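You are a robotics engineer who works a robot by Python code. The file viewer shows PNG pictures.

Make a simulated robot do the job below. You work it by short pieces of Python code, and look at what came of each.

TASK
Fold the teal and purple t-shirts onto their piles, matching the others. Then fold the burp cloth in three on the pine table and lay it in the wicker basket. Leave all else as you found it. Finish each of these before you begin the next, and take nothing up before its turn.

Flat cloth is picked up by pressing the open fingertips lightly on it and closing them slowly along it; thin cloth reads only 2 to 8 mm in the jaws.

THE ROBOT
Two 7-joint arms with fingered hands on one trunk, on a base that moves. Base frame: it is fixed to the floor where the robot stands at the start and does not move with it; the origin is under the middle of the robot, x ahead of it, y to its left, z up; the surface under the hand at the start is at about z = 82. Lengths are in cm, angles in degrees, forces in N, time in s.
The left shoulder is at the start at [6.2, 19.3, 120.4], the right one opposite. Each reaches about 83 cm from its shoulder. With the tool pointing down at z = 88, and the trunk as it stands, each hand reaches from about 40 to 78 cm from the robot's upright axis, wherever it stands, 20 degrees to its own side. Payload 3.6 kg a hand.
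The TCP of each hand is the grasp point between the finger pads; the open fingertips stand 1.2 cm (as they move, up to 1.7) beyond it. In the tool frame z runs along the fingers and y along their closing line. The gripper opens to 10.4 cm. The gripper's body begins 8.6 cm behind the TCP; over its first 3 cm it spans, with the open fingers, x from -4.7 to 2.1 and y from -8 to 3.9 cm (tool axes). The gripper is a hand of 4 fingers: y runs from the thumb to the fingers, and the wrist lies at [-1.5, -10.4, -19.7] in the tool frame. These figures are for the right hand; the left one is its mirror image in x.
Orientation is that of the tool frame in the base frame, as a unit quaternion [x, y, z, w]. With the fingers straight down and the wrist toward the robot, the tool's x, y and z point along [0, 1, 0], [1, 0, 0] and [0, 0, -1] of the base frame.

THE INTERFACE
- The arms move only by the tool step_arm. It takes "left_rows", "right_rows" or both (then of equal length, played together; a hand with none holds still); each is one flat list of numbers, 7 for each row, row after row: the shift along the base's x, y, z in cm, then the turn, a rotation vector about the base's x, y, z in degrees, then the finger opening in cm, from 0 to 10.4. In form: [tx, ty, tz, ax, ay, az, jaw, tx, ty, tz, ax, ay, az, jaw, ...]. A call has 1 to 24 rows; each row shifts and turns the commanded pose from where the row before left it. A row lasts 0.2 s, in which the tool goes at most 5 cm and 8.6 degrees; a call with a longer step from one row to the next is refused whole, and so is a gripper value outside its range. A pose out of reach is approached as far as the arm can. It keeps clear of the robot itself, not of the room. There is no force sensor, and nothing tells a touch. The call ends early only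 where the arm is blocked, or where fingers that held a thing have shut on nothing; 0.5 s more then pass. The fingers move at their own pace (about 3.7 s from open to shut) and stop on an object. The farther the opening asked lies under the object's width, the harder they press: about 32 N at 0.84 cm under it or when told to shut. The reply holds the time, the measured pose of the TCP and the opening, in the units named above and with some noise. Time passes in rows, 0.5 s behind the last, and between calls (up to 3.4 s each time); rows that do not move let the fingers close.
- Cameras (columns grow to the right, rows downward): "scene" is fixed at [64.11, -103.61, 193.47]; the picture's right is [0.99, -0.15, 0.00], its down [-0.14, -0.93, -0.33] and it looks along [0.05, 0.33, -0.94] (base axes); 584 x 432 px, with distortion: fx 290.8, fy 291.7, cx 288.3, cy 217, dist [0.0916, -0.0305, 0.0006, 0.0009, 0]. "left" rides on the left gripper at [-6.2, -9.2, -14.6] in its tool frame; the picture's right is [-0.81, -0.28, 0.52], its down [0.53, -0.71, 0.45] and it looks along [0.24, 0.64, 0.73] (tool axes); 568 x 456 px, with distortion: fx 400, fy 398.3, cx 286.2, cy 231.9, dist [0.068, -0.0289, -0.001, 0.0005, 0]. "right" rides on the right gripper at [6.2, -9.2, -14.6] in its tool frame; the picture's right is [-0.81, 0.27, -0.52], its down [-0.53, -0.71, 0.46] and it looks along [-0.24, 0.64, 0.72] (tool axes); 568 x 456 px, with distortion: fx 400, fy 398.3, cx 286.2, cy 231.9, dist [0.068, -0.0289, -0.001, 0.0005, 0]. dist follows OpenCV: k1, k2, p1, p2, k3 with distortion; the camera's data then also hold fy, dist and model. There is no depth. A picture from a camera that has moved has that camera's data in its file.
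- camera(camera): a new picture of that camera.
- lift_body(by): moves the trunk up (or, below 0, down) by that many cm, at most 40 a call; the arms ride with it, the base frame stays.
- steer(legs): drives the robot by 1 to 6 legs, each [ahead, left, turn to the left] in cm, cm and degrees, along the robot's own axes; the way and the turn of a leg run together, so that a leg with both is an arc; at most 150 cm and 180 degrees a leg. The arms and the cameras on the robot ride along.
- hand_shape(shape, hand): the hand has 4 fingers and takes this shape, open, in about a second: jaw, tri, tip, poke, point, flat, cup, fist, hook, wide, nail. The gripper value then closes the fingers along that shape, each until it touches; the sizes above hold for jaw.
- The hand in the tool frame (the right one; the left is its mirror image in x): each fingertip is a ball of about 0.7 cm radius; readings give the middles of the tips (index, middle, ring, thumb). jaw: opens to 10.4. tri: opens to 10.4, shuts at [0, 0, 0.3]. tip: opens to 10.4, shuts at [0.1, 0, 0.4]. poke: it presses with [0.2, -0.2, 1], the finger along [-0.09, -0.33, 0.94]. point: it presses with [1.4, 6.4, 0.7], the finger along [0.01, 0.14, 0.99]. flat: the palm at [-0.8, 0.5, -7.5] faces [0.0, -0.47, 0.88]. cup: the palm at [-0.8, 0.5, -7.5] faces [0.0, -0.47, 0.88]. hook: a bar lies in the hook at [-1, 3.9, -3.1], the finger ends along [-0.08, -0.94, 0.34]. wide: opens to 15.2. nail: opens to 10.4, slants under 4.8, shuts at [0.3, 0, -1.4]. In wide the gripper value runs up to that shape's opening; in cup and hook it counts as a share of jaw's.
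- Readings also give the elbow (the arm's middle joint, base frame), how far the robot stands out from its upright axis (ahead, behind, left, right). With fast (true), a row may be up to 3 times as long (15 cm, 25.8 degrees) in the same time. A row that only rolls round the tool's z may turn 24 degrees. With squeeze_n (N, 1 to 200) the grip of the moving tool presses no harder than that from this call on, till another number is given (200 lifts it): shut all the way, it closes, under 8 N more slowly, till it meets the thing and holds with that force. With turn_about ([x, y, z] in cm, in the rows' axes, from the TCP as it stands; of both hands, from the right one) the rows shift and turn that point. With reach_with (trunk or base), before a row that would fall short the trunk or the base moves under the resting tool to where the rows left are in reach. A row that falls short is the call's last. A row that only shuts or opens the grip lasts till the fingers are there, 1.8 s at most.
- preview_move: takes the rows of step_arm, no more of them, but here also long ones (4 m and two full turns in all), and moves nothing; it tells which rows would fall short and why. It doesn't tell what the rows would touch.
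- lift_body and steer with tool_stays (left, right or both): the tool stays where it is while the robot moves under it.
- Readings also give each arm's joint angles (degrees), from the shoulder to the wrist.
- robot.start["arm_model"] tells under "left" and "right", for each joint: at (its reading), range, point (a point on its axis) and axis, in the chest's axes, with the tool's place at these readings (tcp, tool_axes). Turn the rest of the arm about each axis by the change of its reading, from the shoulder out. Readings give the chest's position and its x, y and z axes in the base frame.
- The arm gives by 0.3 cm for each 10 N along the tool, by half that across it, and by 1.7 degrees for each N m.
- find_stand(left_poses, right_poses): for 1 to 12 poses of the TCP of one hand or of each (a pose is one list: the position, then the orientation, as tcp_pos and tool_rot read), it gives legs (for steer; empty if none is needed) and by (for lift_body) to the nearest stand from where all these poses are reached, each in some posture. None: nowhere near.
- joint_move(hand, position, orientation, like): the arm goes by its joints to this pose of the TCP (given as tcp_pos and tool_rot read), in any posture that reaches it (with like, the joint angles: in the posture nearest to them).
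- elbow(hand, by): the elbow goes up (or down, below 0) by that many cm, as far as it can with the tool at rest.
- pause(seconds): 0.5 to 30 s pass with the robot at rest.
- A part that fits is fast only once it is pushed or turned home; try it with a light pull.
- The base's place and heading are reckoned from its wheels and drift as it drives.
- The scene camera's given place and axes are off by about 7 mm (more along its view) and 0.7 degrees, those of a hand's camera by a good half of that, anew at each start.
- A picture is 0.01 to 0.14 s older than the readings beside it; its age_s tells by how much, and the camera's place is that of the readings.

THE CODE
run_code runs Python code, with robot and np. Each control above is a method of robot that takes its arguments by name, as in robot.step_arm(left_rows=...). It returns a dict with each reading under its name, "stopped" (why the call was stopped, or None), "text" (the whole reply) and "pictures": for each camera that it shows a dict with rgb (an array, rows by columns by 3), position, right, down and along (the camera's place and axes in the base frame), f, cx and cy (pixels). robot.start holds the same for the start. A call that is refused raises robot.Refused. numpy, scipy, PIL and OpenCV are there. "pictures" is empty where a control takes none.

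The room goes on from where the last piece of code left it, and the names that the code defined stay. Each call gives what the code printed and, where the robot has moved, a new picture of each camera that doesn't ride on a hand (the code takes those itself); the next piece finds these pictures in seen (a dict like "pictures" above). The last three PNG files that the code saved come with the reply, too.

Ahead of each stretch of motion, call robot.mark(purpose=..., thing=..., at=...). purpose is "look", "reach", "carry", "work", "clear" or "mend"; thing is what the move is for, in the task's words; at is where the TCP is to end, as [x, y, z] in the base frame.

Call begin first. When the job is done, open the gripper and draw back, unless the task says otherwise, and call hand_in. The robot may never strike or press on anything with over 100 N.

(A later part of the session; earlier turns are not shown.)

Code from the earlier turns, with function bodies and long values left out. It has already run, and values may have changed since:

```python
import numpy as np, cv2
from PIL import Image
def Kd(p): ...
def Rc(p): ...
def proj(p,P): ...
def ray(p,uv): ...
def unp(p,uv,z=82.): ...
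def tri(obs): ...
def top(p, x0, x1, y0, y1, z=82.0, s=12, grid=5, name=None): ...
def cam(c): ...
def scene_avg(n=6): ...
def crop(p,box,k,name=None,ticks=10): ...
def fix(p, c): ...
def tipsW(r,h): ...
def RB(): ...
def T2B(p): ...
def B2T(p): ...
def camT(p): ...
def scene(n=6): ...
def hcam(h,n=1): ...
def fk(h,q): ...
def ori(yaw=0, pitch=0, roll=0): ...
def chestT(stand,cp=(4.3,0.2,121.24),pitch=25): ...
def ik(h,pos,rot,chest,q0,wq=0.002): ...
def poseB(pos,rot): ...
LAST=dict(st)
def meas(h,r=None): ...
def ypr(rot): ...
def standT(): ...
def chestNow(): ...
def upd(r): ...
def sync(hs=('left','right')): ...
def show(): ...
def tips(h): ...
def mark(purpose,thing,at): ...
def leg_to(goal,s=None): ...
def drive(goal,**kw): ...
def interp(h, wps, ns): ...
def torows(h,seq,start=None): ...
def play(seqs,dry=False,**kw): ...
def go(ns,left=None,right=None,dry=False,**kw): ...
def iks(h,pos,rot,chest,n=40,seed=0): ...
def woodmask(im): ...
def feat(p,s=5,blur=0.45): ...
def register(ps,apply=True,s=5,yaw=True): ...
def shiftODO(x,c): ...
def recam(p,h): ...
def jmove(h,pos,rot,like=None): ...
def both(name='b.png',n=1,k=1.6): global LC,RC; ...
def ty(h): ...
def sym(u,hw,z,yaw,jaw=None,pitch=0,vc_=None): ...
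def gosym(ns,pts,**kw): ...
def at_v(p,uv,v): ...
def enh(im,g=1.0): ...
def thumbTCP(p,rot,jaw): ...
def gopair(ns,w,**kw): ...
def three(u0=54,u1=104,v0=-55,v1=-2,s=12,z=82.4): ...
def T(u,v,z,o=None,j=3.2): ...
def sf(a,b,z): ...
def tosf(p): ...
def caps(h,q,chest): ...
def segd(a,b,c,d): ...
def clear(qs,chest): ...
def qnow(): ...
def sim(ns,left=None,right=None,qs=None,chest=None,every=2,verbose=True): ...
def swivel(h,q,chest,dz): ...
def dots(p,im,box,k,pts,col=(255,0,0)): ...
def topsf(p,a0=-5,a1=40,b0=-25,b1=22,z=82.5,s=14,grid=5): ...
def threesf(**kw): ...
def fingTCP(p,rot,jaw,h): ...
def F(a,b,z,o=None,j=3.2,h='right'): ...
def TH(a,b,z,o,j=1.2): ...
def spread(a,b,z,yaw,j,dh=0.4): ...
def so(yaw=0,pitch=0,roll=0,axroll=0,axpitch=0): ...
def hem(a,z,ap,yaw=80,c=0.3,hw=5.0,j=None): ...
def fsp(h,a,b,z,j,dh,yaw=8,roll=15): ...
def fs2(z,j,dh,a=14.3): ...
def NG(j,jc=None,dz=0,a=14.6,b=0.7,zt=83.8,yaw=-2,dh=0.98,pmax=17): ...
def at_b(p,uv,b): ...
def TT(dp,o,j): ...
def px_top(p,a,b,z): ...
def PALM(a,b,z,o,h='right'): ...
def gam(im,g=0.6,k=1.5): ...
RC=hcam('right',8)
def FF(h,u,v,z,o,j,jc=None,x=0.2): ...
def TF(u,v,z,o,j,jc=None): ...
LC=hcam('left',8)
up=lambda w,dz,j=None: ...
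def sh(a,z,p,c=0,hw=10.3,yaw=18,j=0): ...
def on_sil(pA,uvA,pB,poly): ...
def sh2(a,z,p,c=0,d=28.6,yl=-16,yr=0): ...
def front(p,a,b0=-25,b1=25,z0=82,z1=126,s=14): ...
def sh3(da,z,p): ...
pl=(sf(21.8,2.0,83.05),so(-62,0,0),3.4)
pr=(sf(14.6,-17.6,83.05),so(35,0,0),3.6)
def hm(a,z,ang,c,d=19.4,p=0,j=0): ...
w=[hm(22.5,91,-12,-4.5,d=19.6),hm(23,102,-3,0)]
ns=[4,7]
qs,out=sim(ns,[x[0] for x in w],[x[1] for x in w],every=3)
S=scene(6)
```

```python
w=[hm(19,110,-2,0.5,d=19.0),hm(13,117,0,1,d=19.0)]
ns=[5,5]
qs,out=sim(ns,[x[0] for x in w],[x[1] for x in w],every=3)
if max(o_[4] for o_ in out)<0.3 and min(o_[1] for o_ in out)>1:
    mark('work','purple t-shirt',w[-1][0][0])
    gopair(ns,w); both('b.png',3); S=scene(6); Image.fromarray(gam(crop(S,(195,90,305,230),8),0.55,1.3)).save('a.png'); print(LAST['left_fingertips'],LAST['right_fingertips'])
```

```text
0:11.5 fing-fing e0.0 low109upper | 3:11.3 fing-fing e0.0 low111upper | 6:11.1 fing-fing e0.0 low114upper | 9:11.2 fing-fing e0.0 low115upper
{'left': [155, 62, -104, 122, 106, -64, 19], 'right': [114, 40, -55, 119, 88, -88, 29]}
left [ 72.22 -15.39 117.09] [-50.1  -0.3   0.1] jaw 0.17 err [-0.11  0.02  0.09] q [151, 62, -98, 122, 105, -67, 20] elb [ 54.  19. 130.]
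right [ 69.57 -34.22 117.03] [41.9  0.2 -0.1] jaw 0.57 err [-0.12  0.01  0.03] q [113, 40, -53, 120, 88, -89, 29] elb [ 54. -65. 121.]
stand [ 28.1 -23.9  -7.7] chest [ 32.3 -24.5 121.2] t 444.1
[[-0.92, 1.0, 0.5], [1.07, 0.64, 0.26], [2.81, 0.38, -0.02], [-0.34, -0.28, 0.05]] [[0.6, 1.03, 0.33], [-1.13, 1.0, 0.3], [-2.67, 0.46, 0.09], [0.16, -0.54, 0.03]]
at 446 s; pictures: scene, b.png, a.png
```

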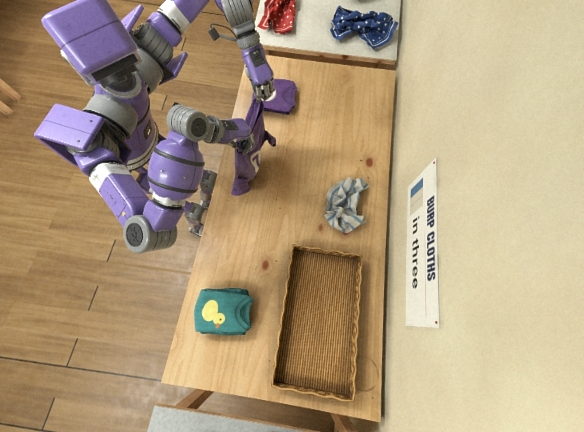

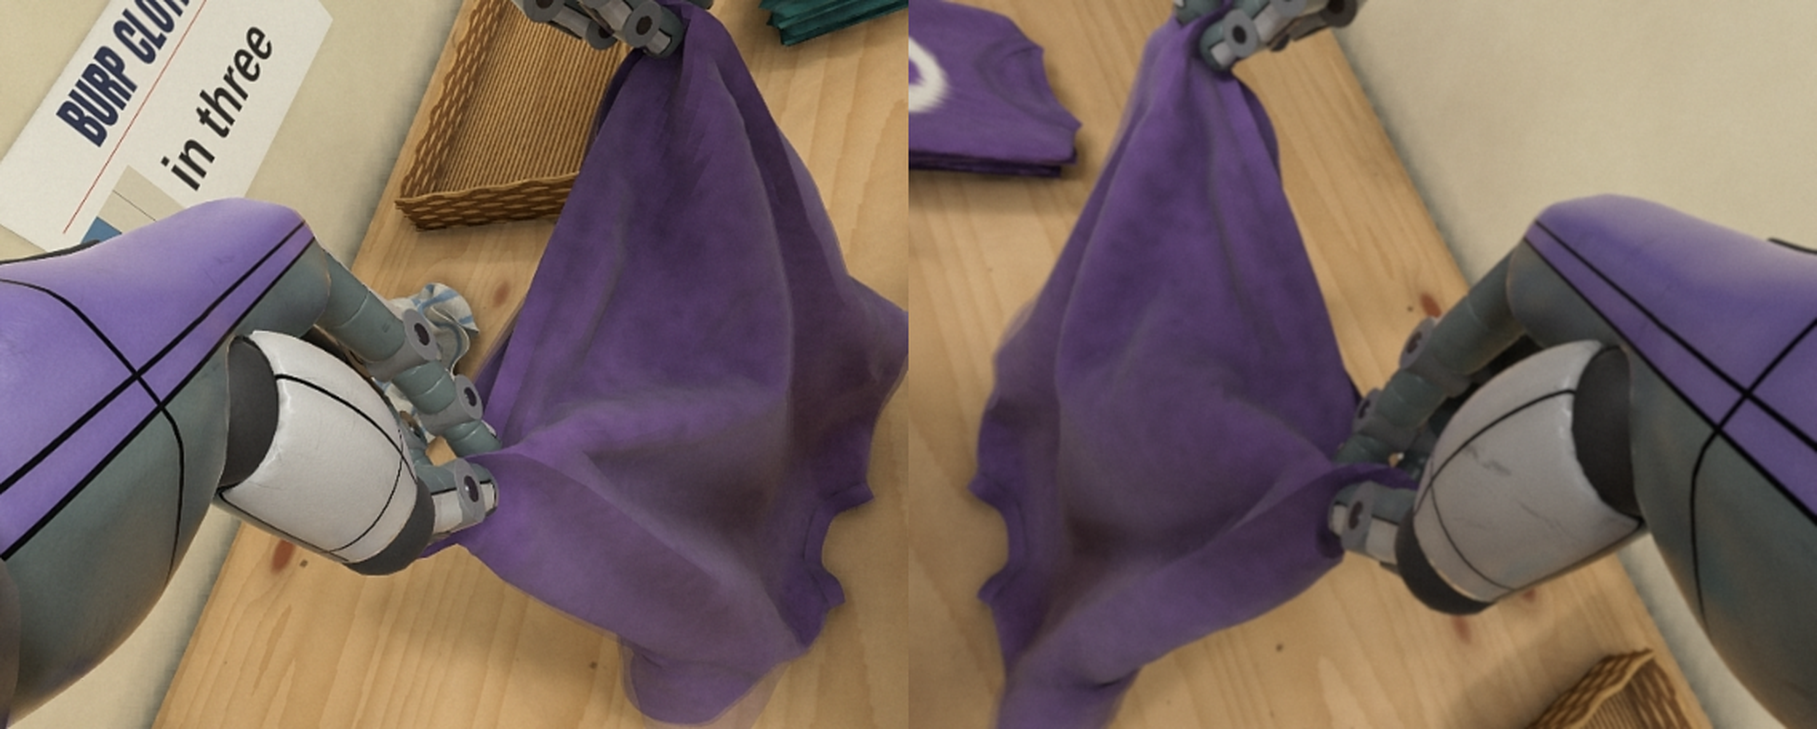

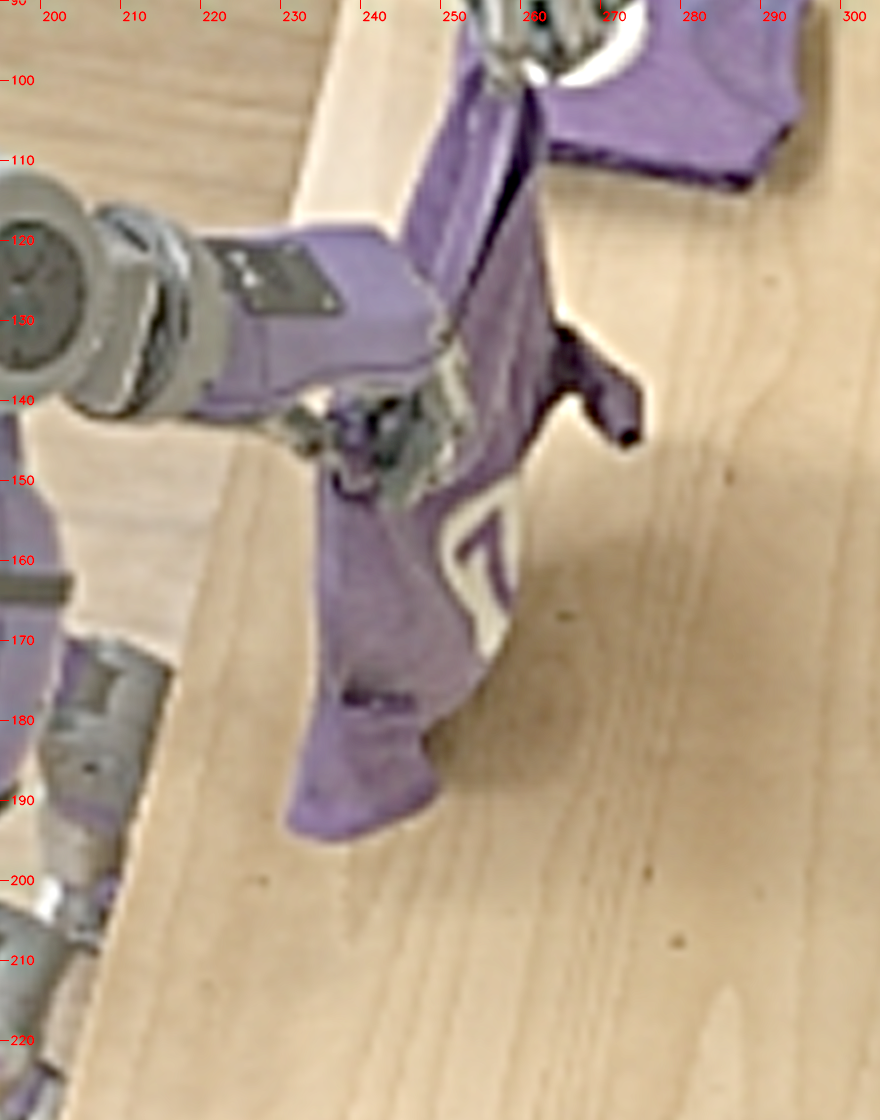

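```python
both('b.png',4); S=scene(6); Image.fromarray(gam(crop(S,(195,90,305,230),8),0.55,1.3)).save('a.png')
```

```text
at 446 s; pictures: b.png, a.png
```

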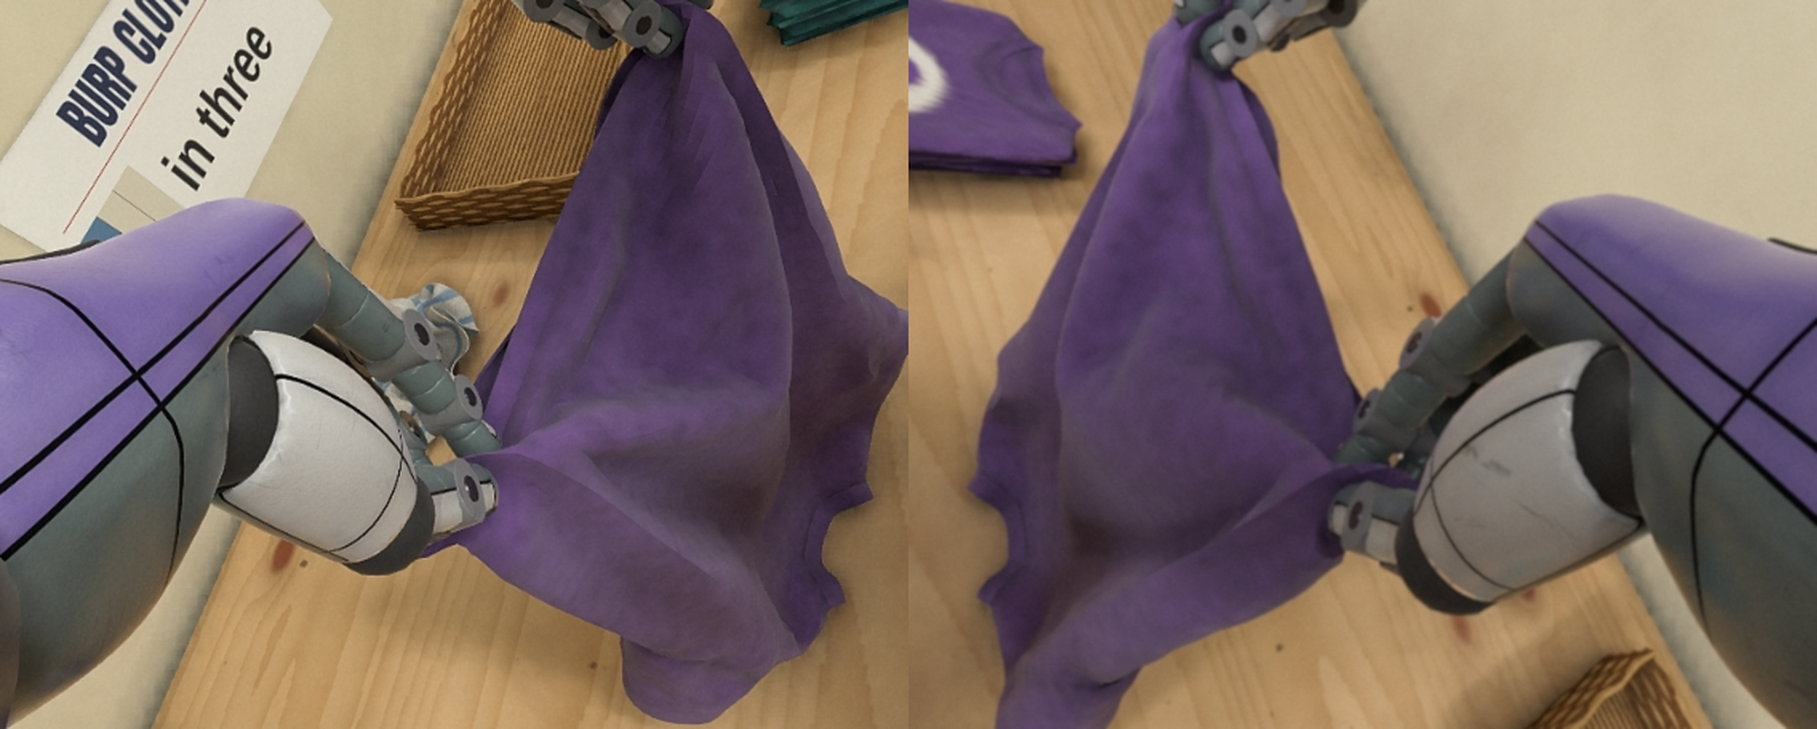

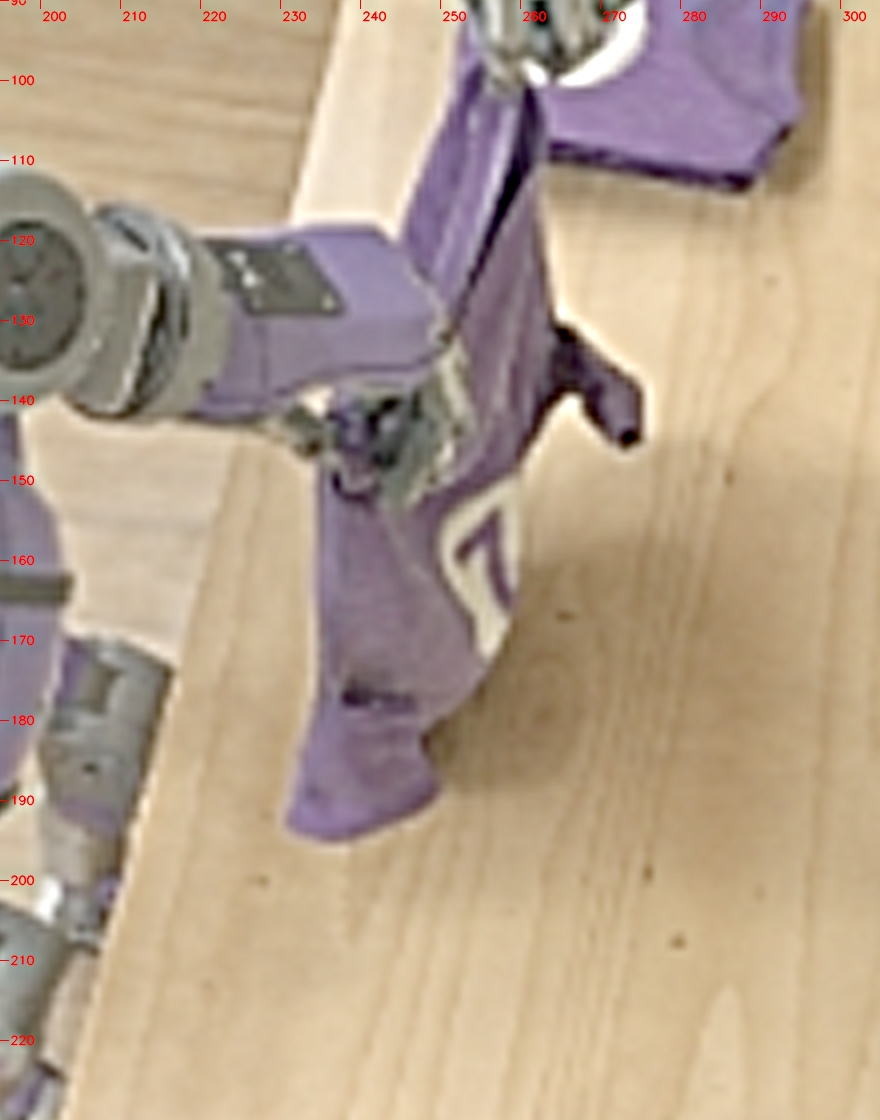

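```python
k=1.6
for l,r in [((873,497),(979,598)),((843,601),(970,489))]:
    X,e=tri([(LC,np.array(l)/k),(RC,(np.array(r)-[909,0])/k)]); print(tosf(X),X.round(1),e)
print(tosf(unp(S,[[273.5,145]],86)[0]),tosf(unp(S,[[273.5,145]],83)[0]))
for pt in [(232,193),(249,189)]: print([tosf(unp(S,[pt],z)[0]) for z in (83,88,93)])
```

```text
[ 7.2 -2.7] [ 64.8 -27.7  82.4] [array([2.9, 0.7]), array([ 3. , -0.8])]
[7.3 4.5] [ 65.8 -20.6  82.5] [array([2.9, 1. ]), array([ 2.7, -0.5])]
[15.9 13.7] [15.2 15.5]
[array([  5.7, -11.2]), array([  7.3, -13. ]), array([  8.9, -14.8])]
[array([11.8, -7.4]), array([13.1, -9.4]), array([ 14.4, -11.4])]
at 446 s; pictures: none, as the robot has not moved
```

```python
print([j['range'] for j in robot.start['arm_model']['right']['joints']] if 'joints' in robot.start['arm_model']['right'] else robot.start['arm_model']['right'])
for aa in (6,3,0):
    w=[hm(12,120,0,1,d=19.0),hm(aa,120.5,0,1,d=19.0)]
    ns=[2,5]
    qs,out=sim(ns,[x[0] for x in w],[x[1] for x in w],every=3)
```

```text
{'at': [28.43, 140.01, -38.78, 122.52, -29.47, 8.24, 156.0], 'range': [[-66.0, 170.0], [-23.0, 147.0], [-147.0, 147.0], [2.0, 144.0], [-164.0, 164.0], [-115.0, 115.0], [-172.0, 172.0]], 'point': [[2.0, -12.46, 0.0], [2.0, -19.26, 0.0], [-1.41, -25.28, 6.31], [-6.82, -40.71, 21.07], [2.28, -43.59, 19.55], [20.6, -44.75, 12.74], [25.46, -44.75, 10.16]], 'axis': [[0.0, -1.0, 0.0], [-0.8794, 0.0, -0.4761], [-0.3648, -0.6426, 0.6738], [0.3123, 0.5973, 0.7387], [0.9357, -0.0591, -0.3478], [0.1912, 0.9135, 0.3591], [0.8835, -0.0009, -0.4683]], 'slides': [False, False, False, False, False, False, False], 'tcp': [38.42, -43.26, -0.7], 'tool_axes': [[0.0008, 1.0, -0.0004], [0.9058, -0.0005, 0.4238], [0.4238, -0.0007, -0.9058]]}
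0:11.2 fing-fing e0.0 low115upper | 3:11.2 fing-fing e0.0 low115upper | 6:11.2 fing-fing e0.0 low115upper
{'left': [159, 67, -93, 130, 112, -73, 26], 'right': [119, 40, -49, 128, 96, -94, 41]}
0:11.2 fing-fing e0.0 low115upper | 3:11.2 fing-fing e0.0 low115upper | 6:11.2 fing-fing e0.0 low115upper
{'left': [161, 70, -91, 135, 114, -74, 29], 'right': [121, 40, -48, 133, 99, -94, 46]}
0:11.2 fing-fing e0.0 low115upper | 3:11.2 fing-fing e0.0 low115upper | 6:11.2 fing-fing e0.0 low115upper
{'left': [164, 72, -89, 139, 118, -76, 32], 'right': [124, 40, -46, 137, 103, -94, 52]}
at 446 s; pictures: none, as the robot has not moved
```

```python
w=[hm(12.3,119.8,0,1,d=19.0),hm(0.5,120.3,0,1,d=19.0)]
ns=[2,6]
mark('carry','purple t-shirt',hm(36,83.6,0,1)[0][0])
gopair(ns,w); both('b.png',2); S=scene(6); Image.fromarray(gam(crop(S,(185,90,295,230),8),0.55,1.3)).save('a.png'); print(LAST['left_fingertips'],LAST['right_fingertips'])
```

```text
left [ 59.87 -13.7  120.32] [-50.1   0.    0.2] jaw 0.17 err [-0.08 -0.03  0.02] q [151, 71, -76, 139, 115, -79, 34] elb [ 50.  21. 128.]
right [ 57.73 -32.55 120.39] [41.9  0.2 -0.1] jaw 0.57 err [ 0.42 -0.06  0.09] q [122, 41, -47, 136, 101, -94, 50] elb [ 53. -66. 126.]
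stand [ 28.1 -23.9  -7.7] chest [ 32.3 -24.5 121.2] t 448.2
[[-0.92, 1.0, 0.5], [1.07, 0.64, 0.26], [2.81, 0.38, -0.02], [-0.34, -0.28, 0.05]] [[0.6, 1.03, 0.33], [-1.13, 1.0, 0.3], [-2.67, 0.46, 0.09], [0.16, -0.54, 0.03]]
at 452 s; pictures: scene, b.png, a.png
```

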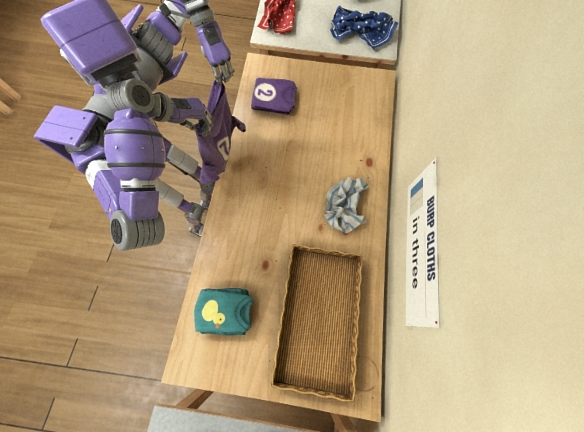

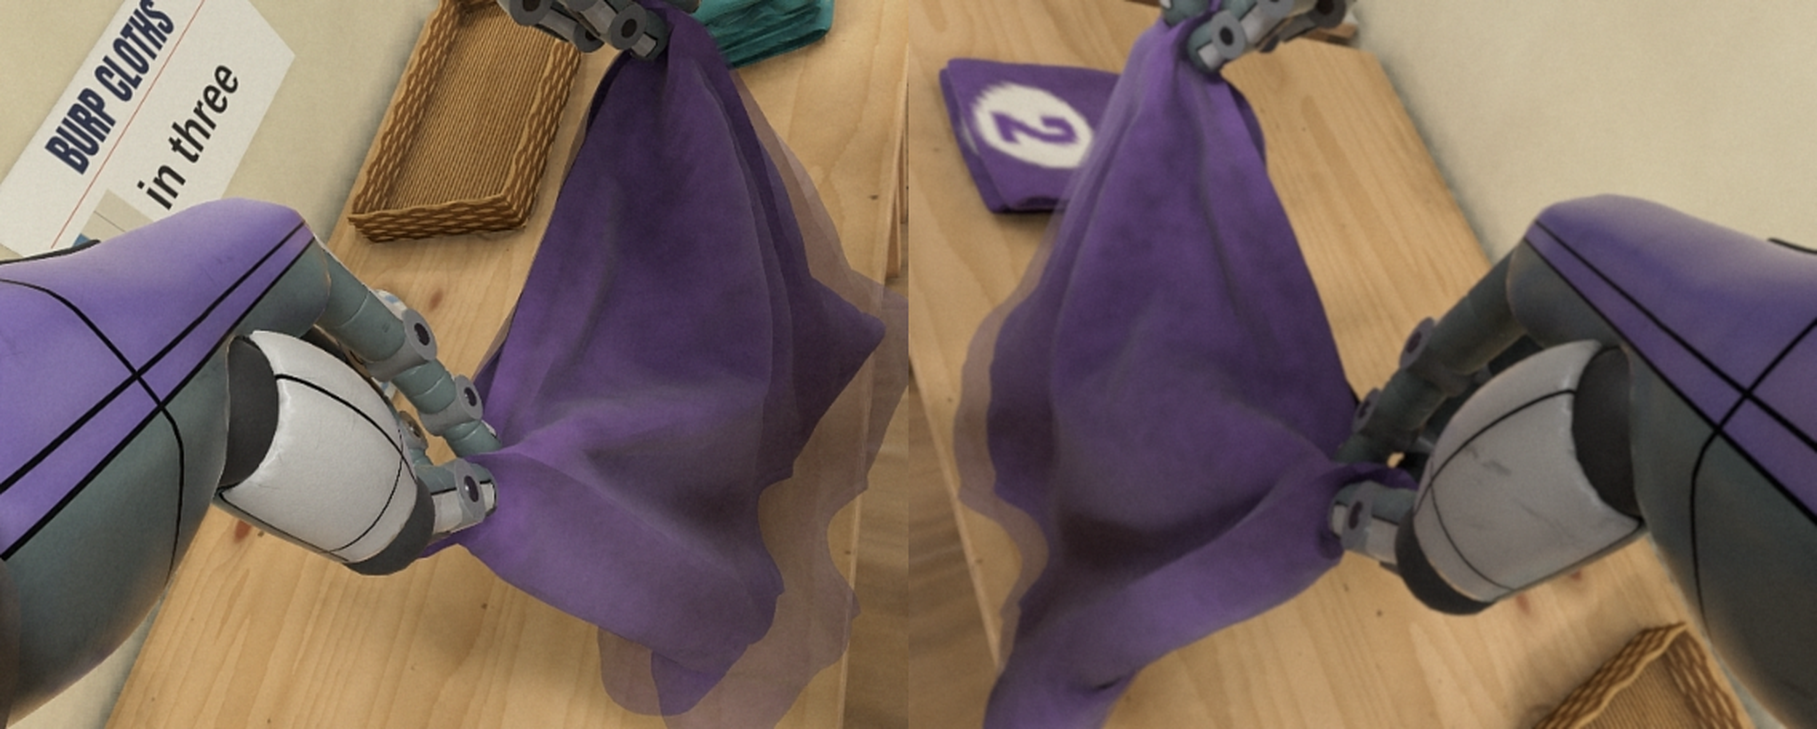

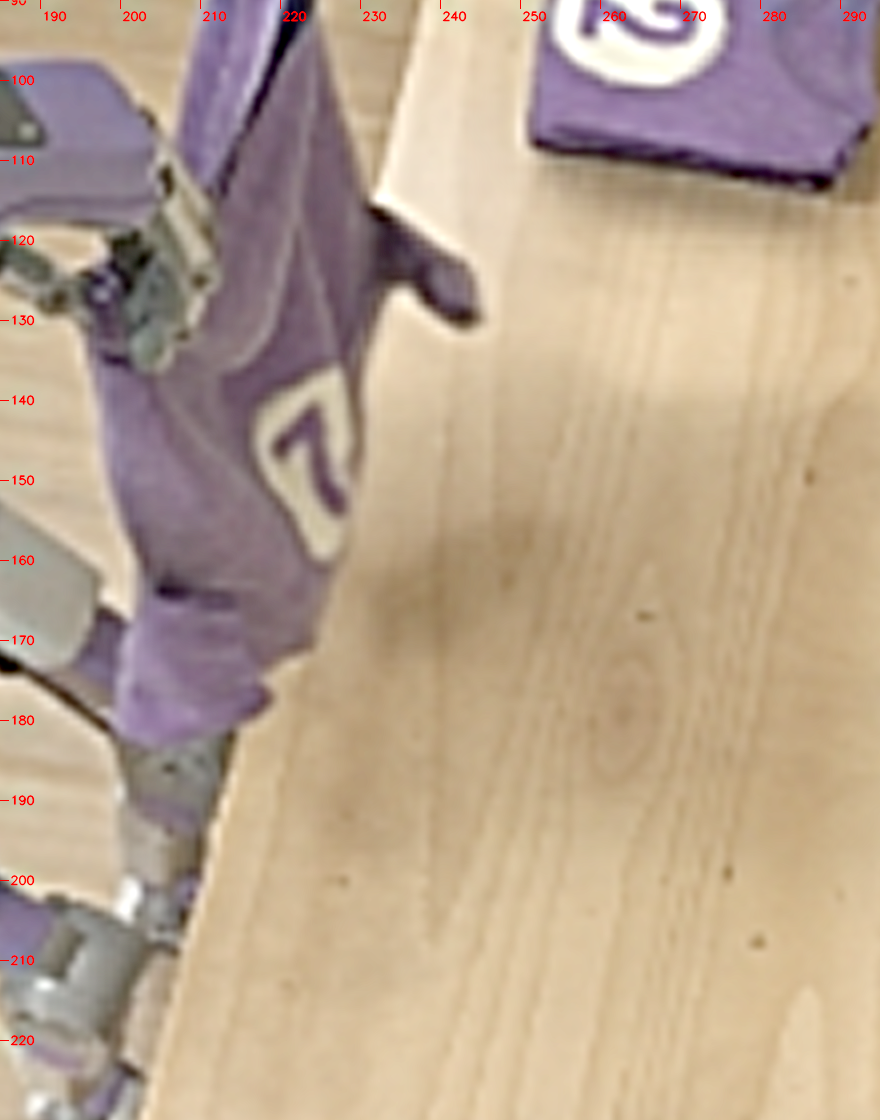

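```python
both('b.png',3); S=scene(6); Image.fromarray(gam(crop(S,(185,90,295,230),8),0.55,1.3)).save('a.png')
```

```text
at 452 s; pictures: b.png, a.png
```

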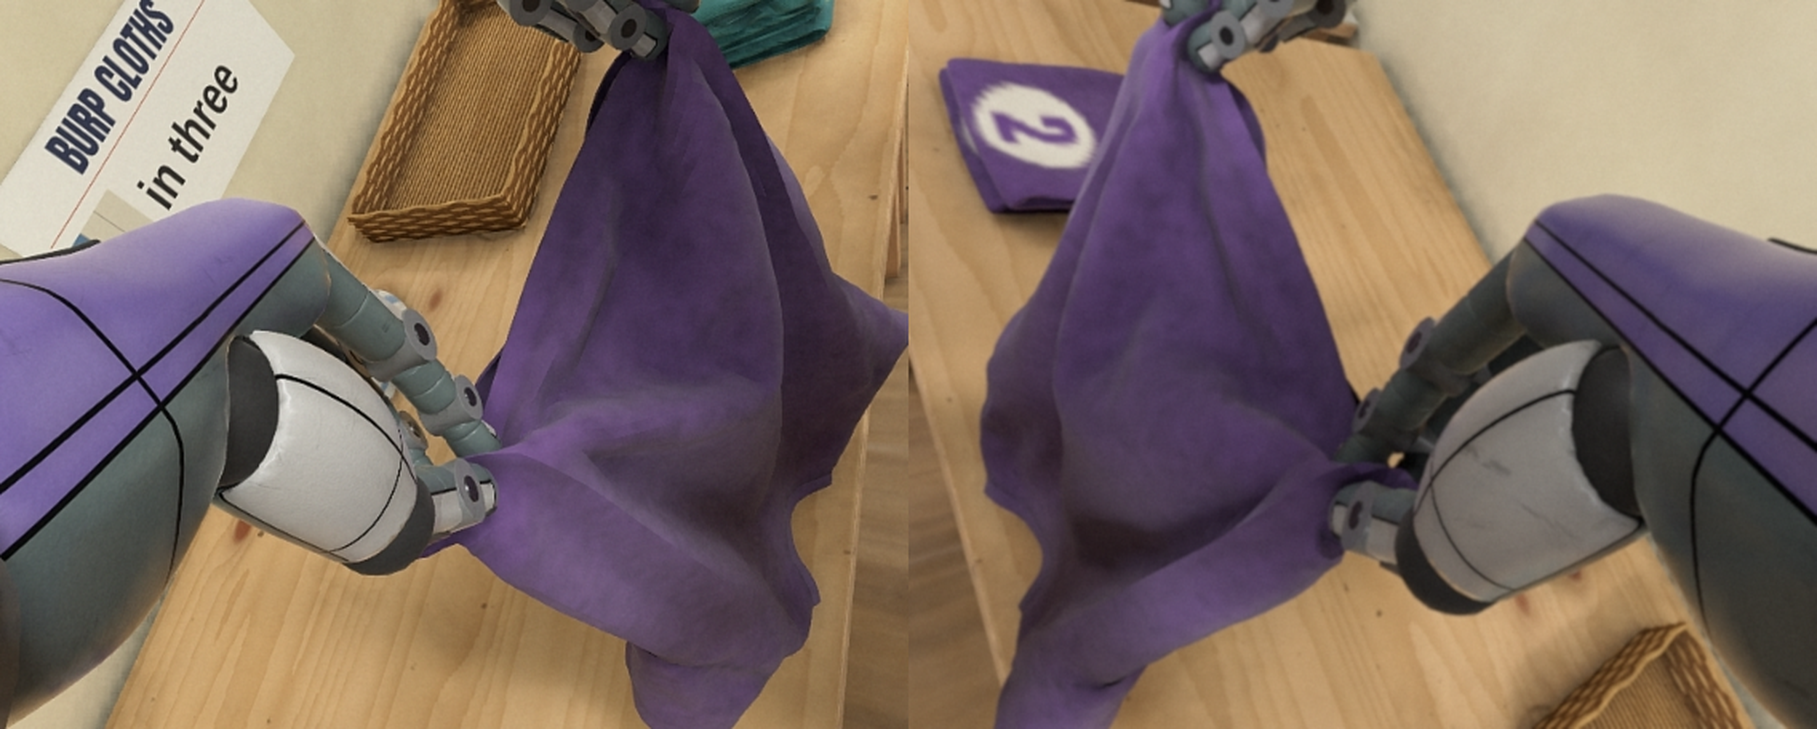

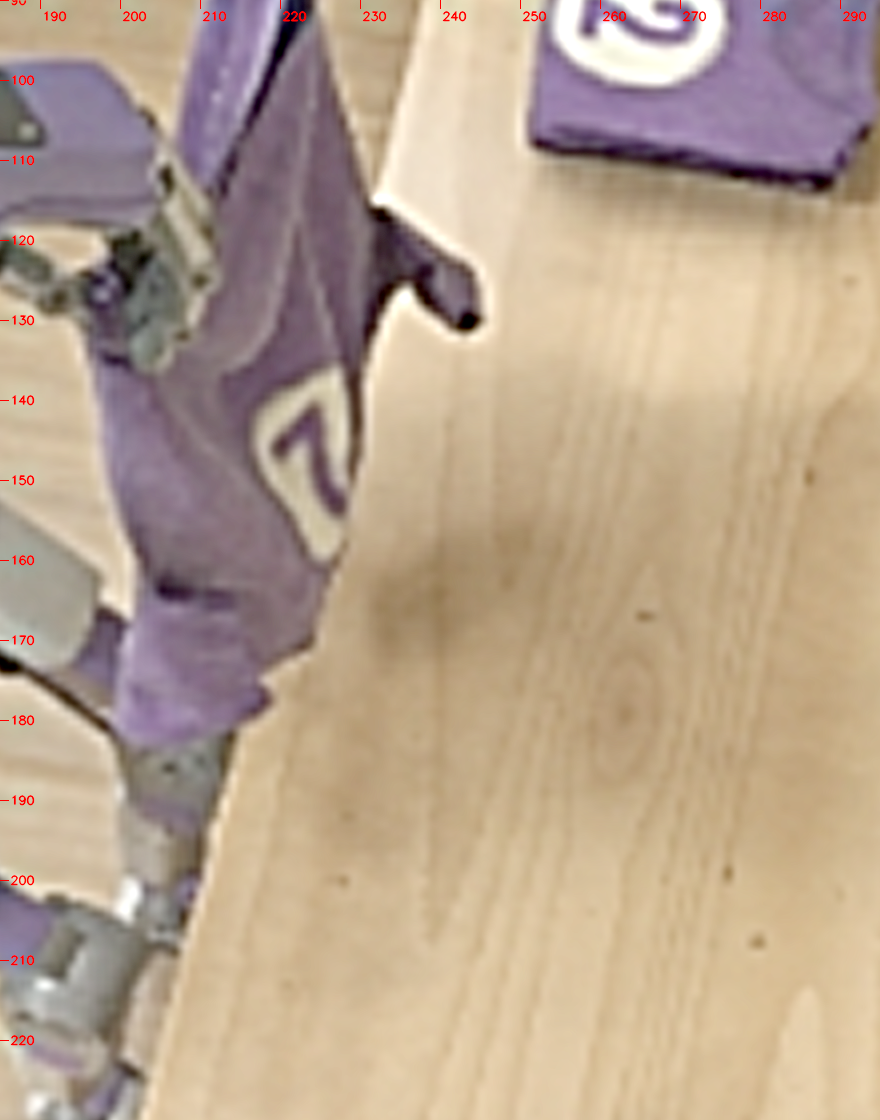

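```python
k=1.6
for l,r in [((831,484),(1018,605)),((820,603),(985,491))]:
    X,e=tri([(LC,np.array(l)/k),(RC,(np.array(r)-[909,0])/k)]); print(tosf(X),X.round(1),e)
for l in [(650,729),(690,745),(730,729),(628,660)]:
    X,e=tri([(LC,np.array(l)/k),(S,np.array([243.5,130.5]))]); print('ltip',tosf(X),X.round(1),e)
X,e=tri([(LC,np.array((628,650))/k),(S,np.array([232,116]))]); print('l2',tosf(X),X.round(1),e)
X,e=tri([(RC,(np.array((988,365))-[909,0])/k),(LC,np.array((750,700))/k)]); print('l3',tosf(X),X.round(1),e)
Image.fromarray(np.hstack([gam(front(p,0.5,z1=126,z0=80),0.7) for p in (LC,RC)])).save('a.png')
```

```text
[-2.5 -3.4] [ 55.1 -27.   84.3] [array([2.9, 0.7]), array([ 3., -1.])]
[-3.7  4.8] [ 55.  -18.8  84.3] [array([2.5, 0.8]), array([ 2.4, -0.5])]
ltip [ 2.5 16. ] [62.7 -8.5 88. ] [array([ 6.4, -3. ]), array([ 1.4, -1. ])]
ltip [ 1.2 16.6] [61.5 -7.7 85.8] [array([-1.8,  0.7]), array([-0.4,  0.3])]
ltip [ 0.3 15.5] [60.4 -8.7 85.8] [array([-15. ,   4.7]), array([-3.2,  1.8])]
ltip [ 3.9 13. ] [ 63.6 -11.6  92.3] [array([ 3.6, -1.6]), array([ 0.8, -0.6])]
l2 [ 0.9 12.3] [ 60.6 -12.  101. ] [array([ 5.6, -2.5]), array([ 1. , -0.8])]
l3 [-2.8 12.2] [ 56.9 -11.5  89.2] [array([ 7.2, -1.3]), array([8.1, 3.2])]
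at 452 s; pictures: a.png
```

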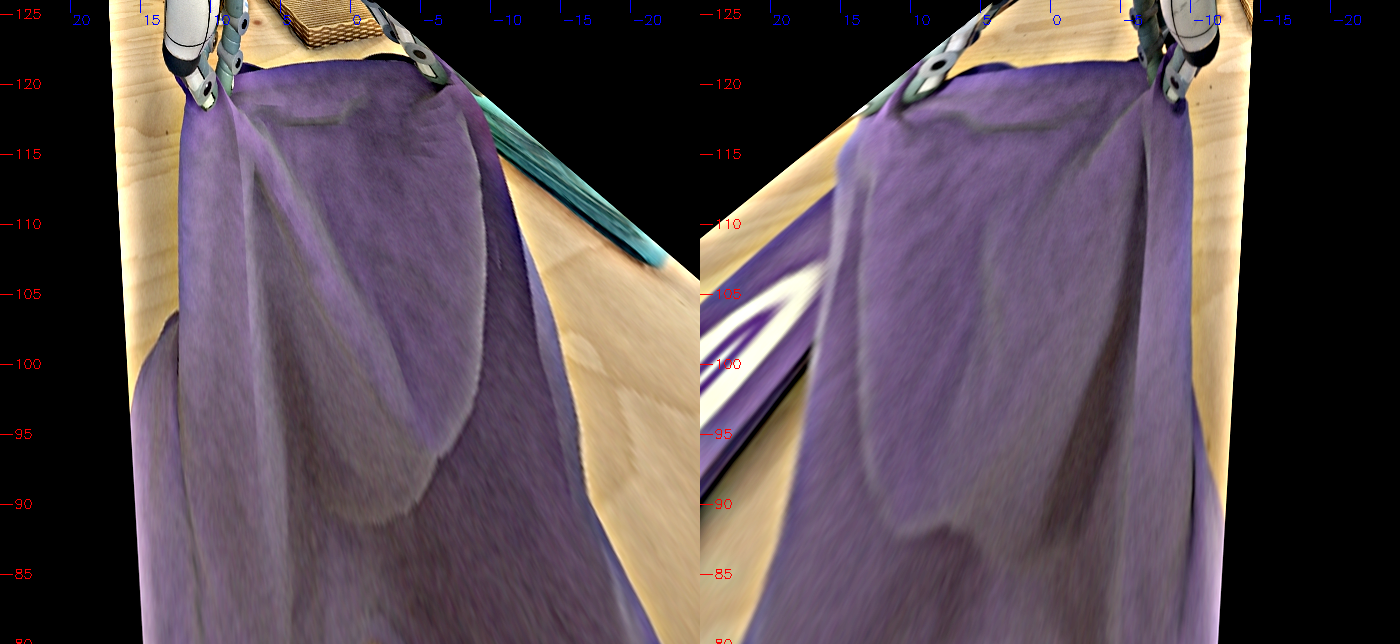

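```python
w=[hm(2.8,118,0,3,d=19.0),hm(7.5,115,0,3,d=19.0),hm(14,110,0,1.8,d=19.0),hm(21.5,103,0,0.8,d=19.0)]
ns=[3,3,4,4]
qs,out=sim(ns,[x[0] for x in w],[x[1] for x in w],every=4)
gopair(ns,w); both('b.png',2); S=scene(6); Image.fromarray(gam(crop(S,(205,110,315,240),8),0.55,1.3)).save('a.png'); print(LAST['left_fingertips'],LAST['right_fingertips'])
```

```text
1:11.2 fing-fing e0.0 low115upper | 5:11.2 fing-fing e0.0 low115upper | 9:11.2 fing-fing e0.0 low112upper | 13:11.2 fing-fing e0.0 low108palm
{'left': [123, 57, -95, 112, 85, -54, 15], 'right': [99, 40, -65, 108, 73, -72, 15]}
left [ 80.61 -16.76 103.  ] [-50.1  -0.2   0. ] jaw 0.17 err [-0.12  0.03 -0.  ] q [122, 57, -94, 112, 85, -54, 15] elb [ 59.  16. 122.]
right [ 78.51 -35.68 103.06] [42.   0.1 -0.1] jaw 0.57 err [ 0.43 -0.07  0.06] q [97, 39, -63, 107, 73, -72, 13] elb [ 54. -65. 114.]
stand [ 28.1 -23.9  -7.7] chest [ 32.2 -24.5 121.3] t 455.8
[[-0.92, 1.0, 0.5], [1.07, 0.64, 0.26], [2.81, 0.38, -0.02], [-0.34, -0.28, 0.05]] [[0.6, 1.03, 0.33], [-1.13, 1.0, 0.3], [-2.67, 0.46, 0.09], [0.16, -0.54, 0.03]]
at 456 s; pictures: scene, b.png, a.png
```

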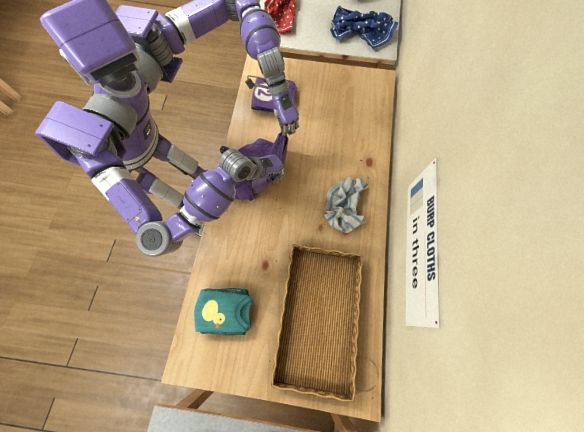

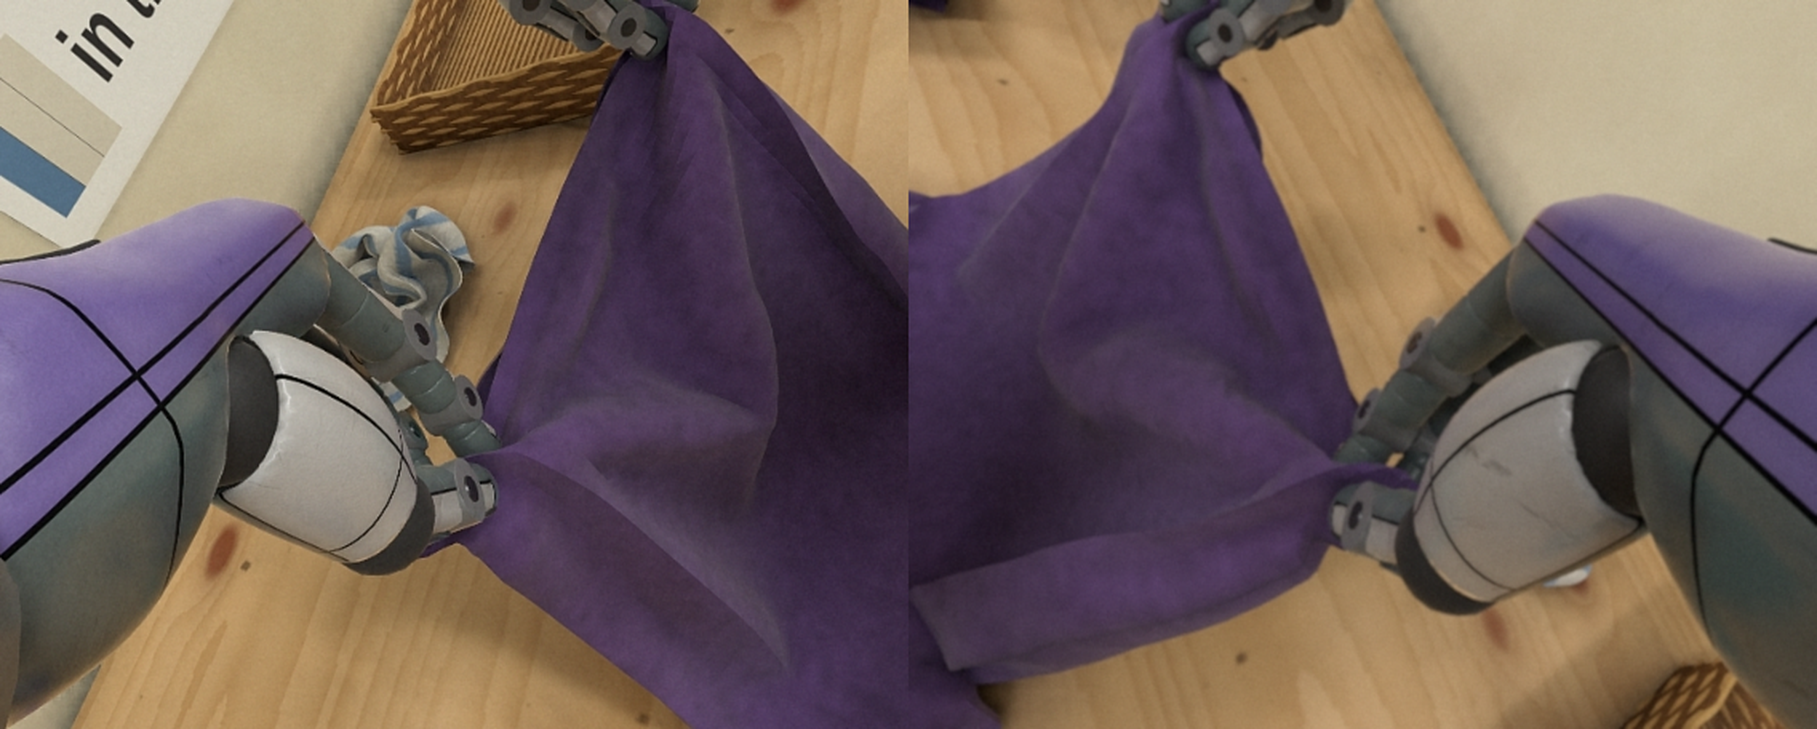

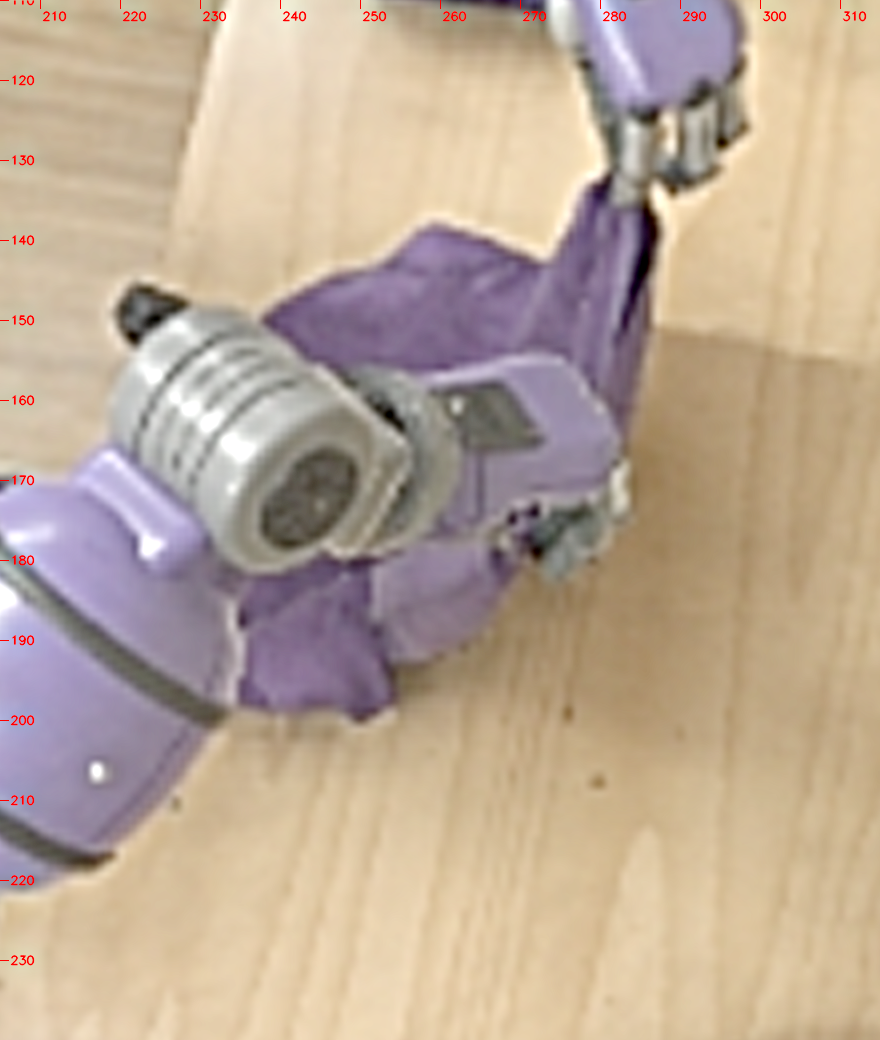

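```python
w=[hm(28.5,95,0,0.5,d=19.2),hm(33.8,88,0,0.5,d=19.4),hm(35.8,83.8,0,0.5,d=19.6)]
ns=[4,4,4]
qs,out=sim(ns,[x[0] for x in w],[x[1] for x in w],every=4)
if max(o_[4] for o_ in out)<0.3:
    gopair(ns,w); both('b.png',2); S=scene(6); Image.fromarray(gam(topsf(S,a0=-6,a1=45,b0=-27,b1=27,s=16),0.6,1.3)).save('a.png'); print(LAST['left_fingertips'],LAST['right_fingertips'])
```

```text
3:11.4 fing-fing e0.0 low100palm | 7:11.6 fing-fing e0.0 low94palm | 11:11.8 fing-fing e0.0 low89palm
{'left': [97, 30, -91, 57, 96, -38, -23], 'right': [88, 18, -66, 51, 76, -51, -27]}
left [ 94.8  -18.79  83.9 ] [-50.1  -0.2   0. ] jaw 0.17 err [-0.08 -0.01  0.1 ] q [99, 31, -93, 58, 98, -38, -22] elb [ 65.   4. 112.]
right [ 92.59 -38.24  83.86] [42.   0.1  0.1] jaw 0.57 err [ 0.43 -0.05  0.06] q [88, 17, -65, 50, 77, -51, -28] elb [ 58. -54. 108.]
stand [ 28.1 -23.9  -7.7] chest [ 32.3 -24.5 121.2] t 459.1
[[-0.92, 1.0, 0.5], [1.07, 0.64, 0.26], [2.81, 0.38, -0.02], [-0.34, -0.28, 0.05]] [[0.6, 1.03, 0.33], [-1.13, 1.0, 0.3], [-2.67, 0.46, 0.09], [0.16, -0.54, 0.03]]
at 459 s; pictures: scene, b.png, a.png
```

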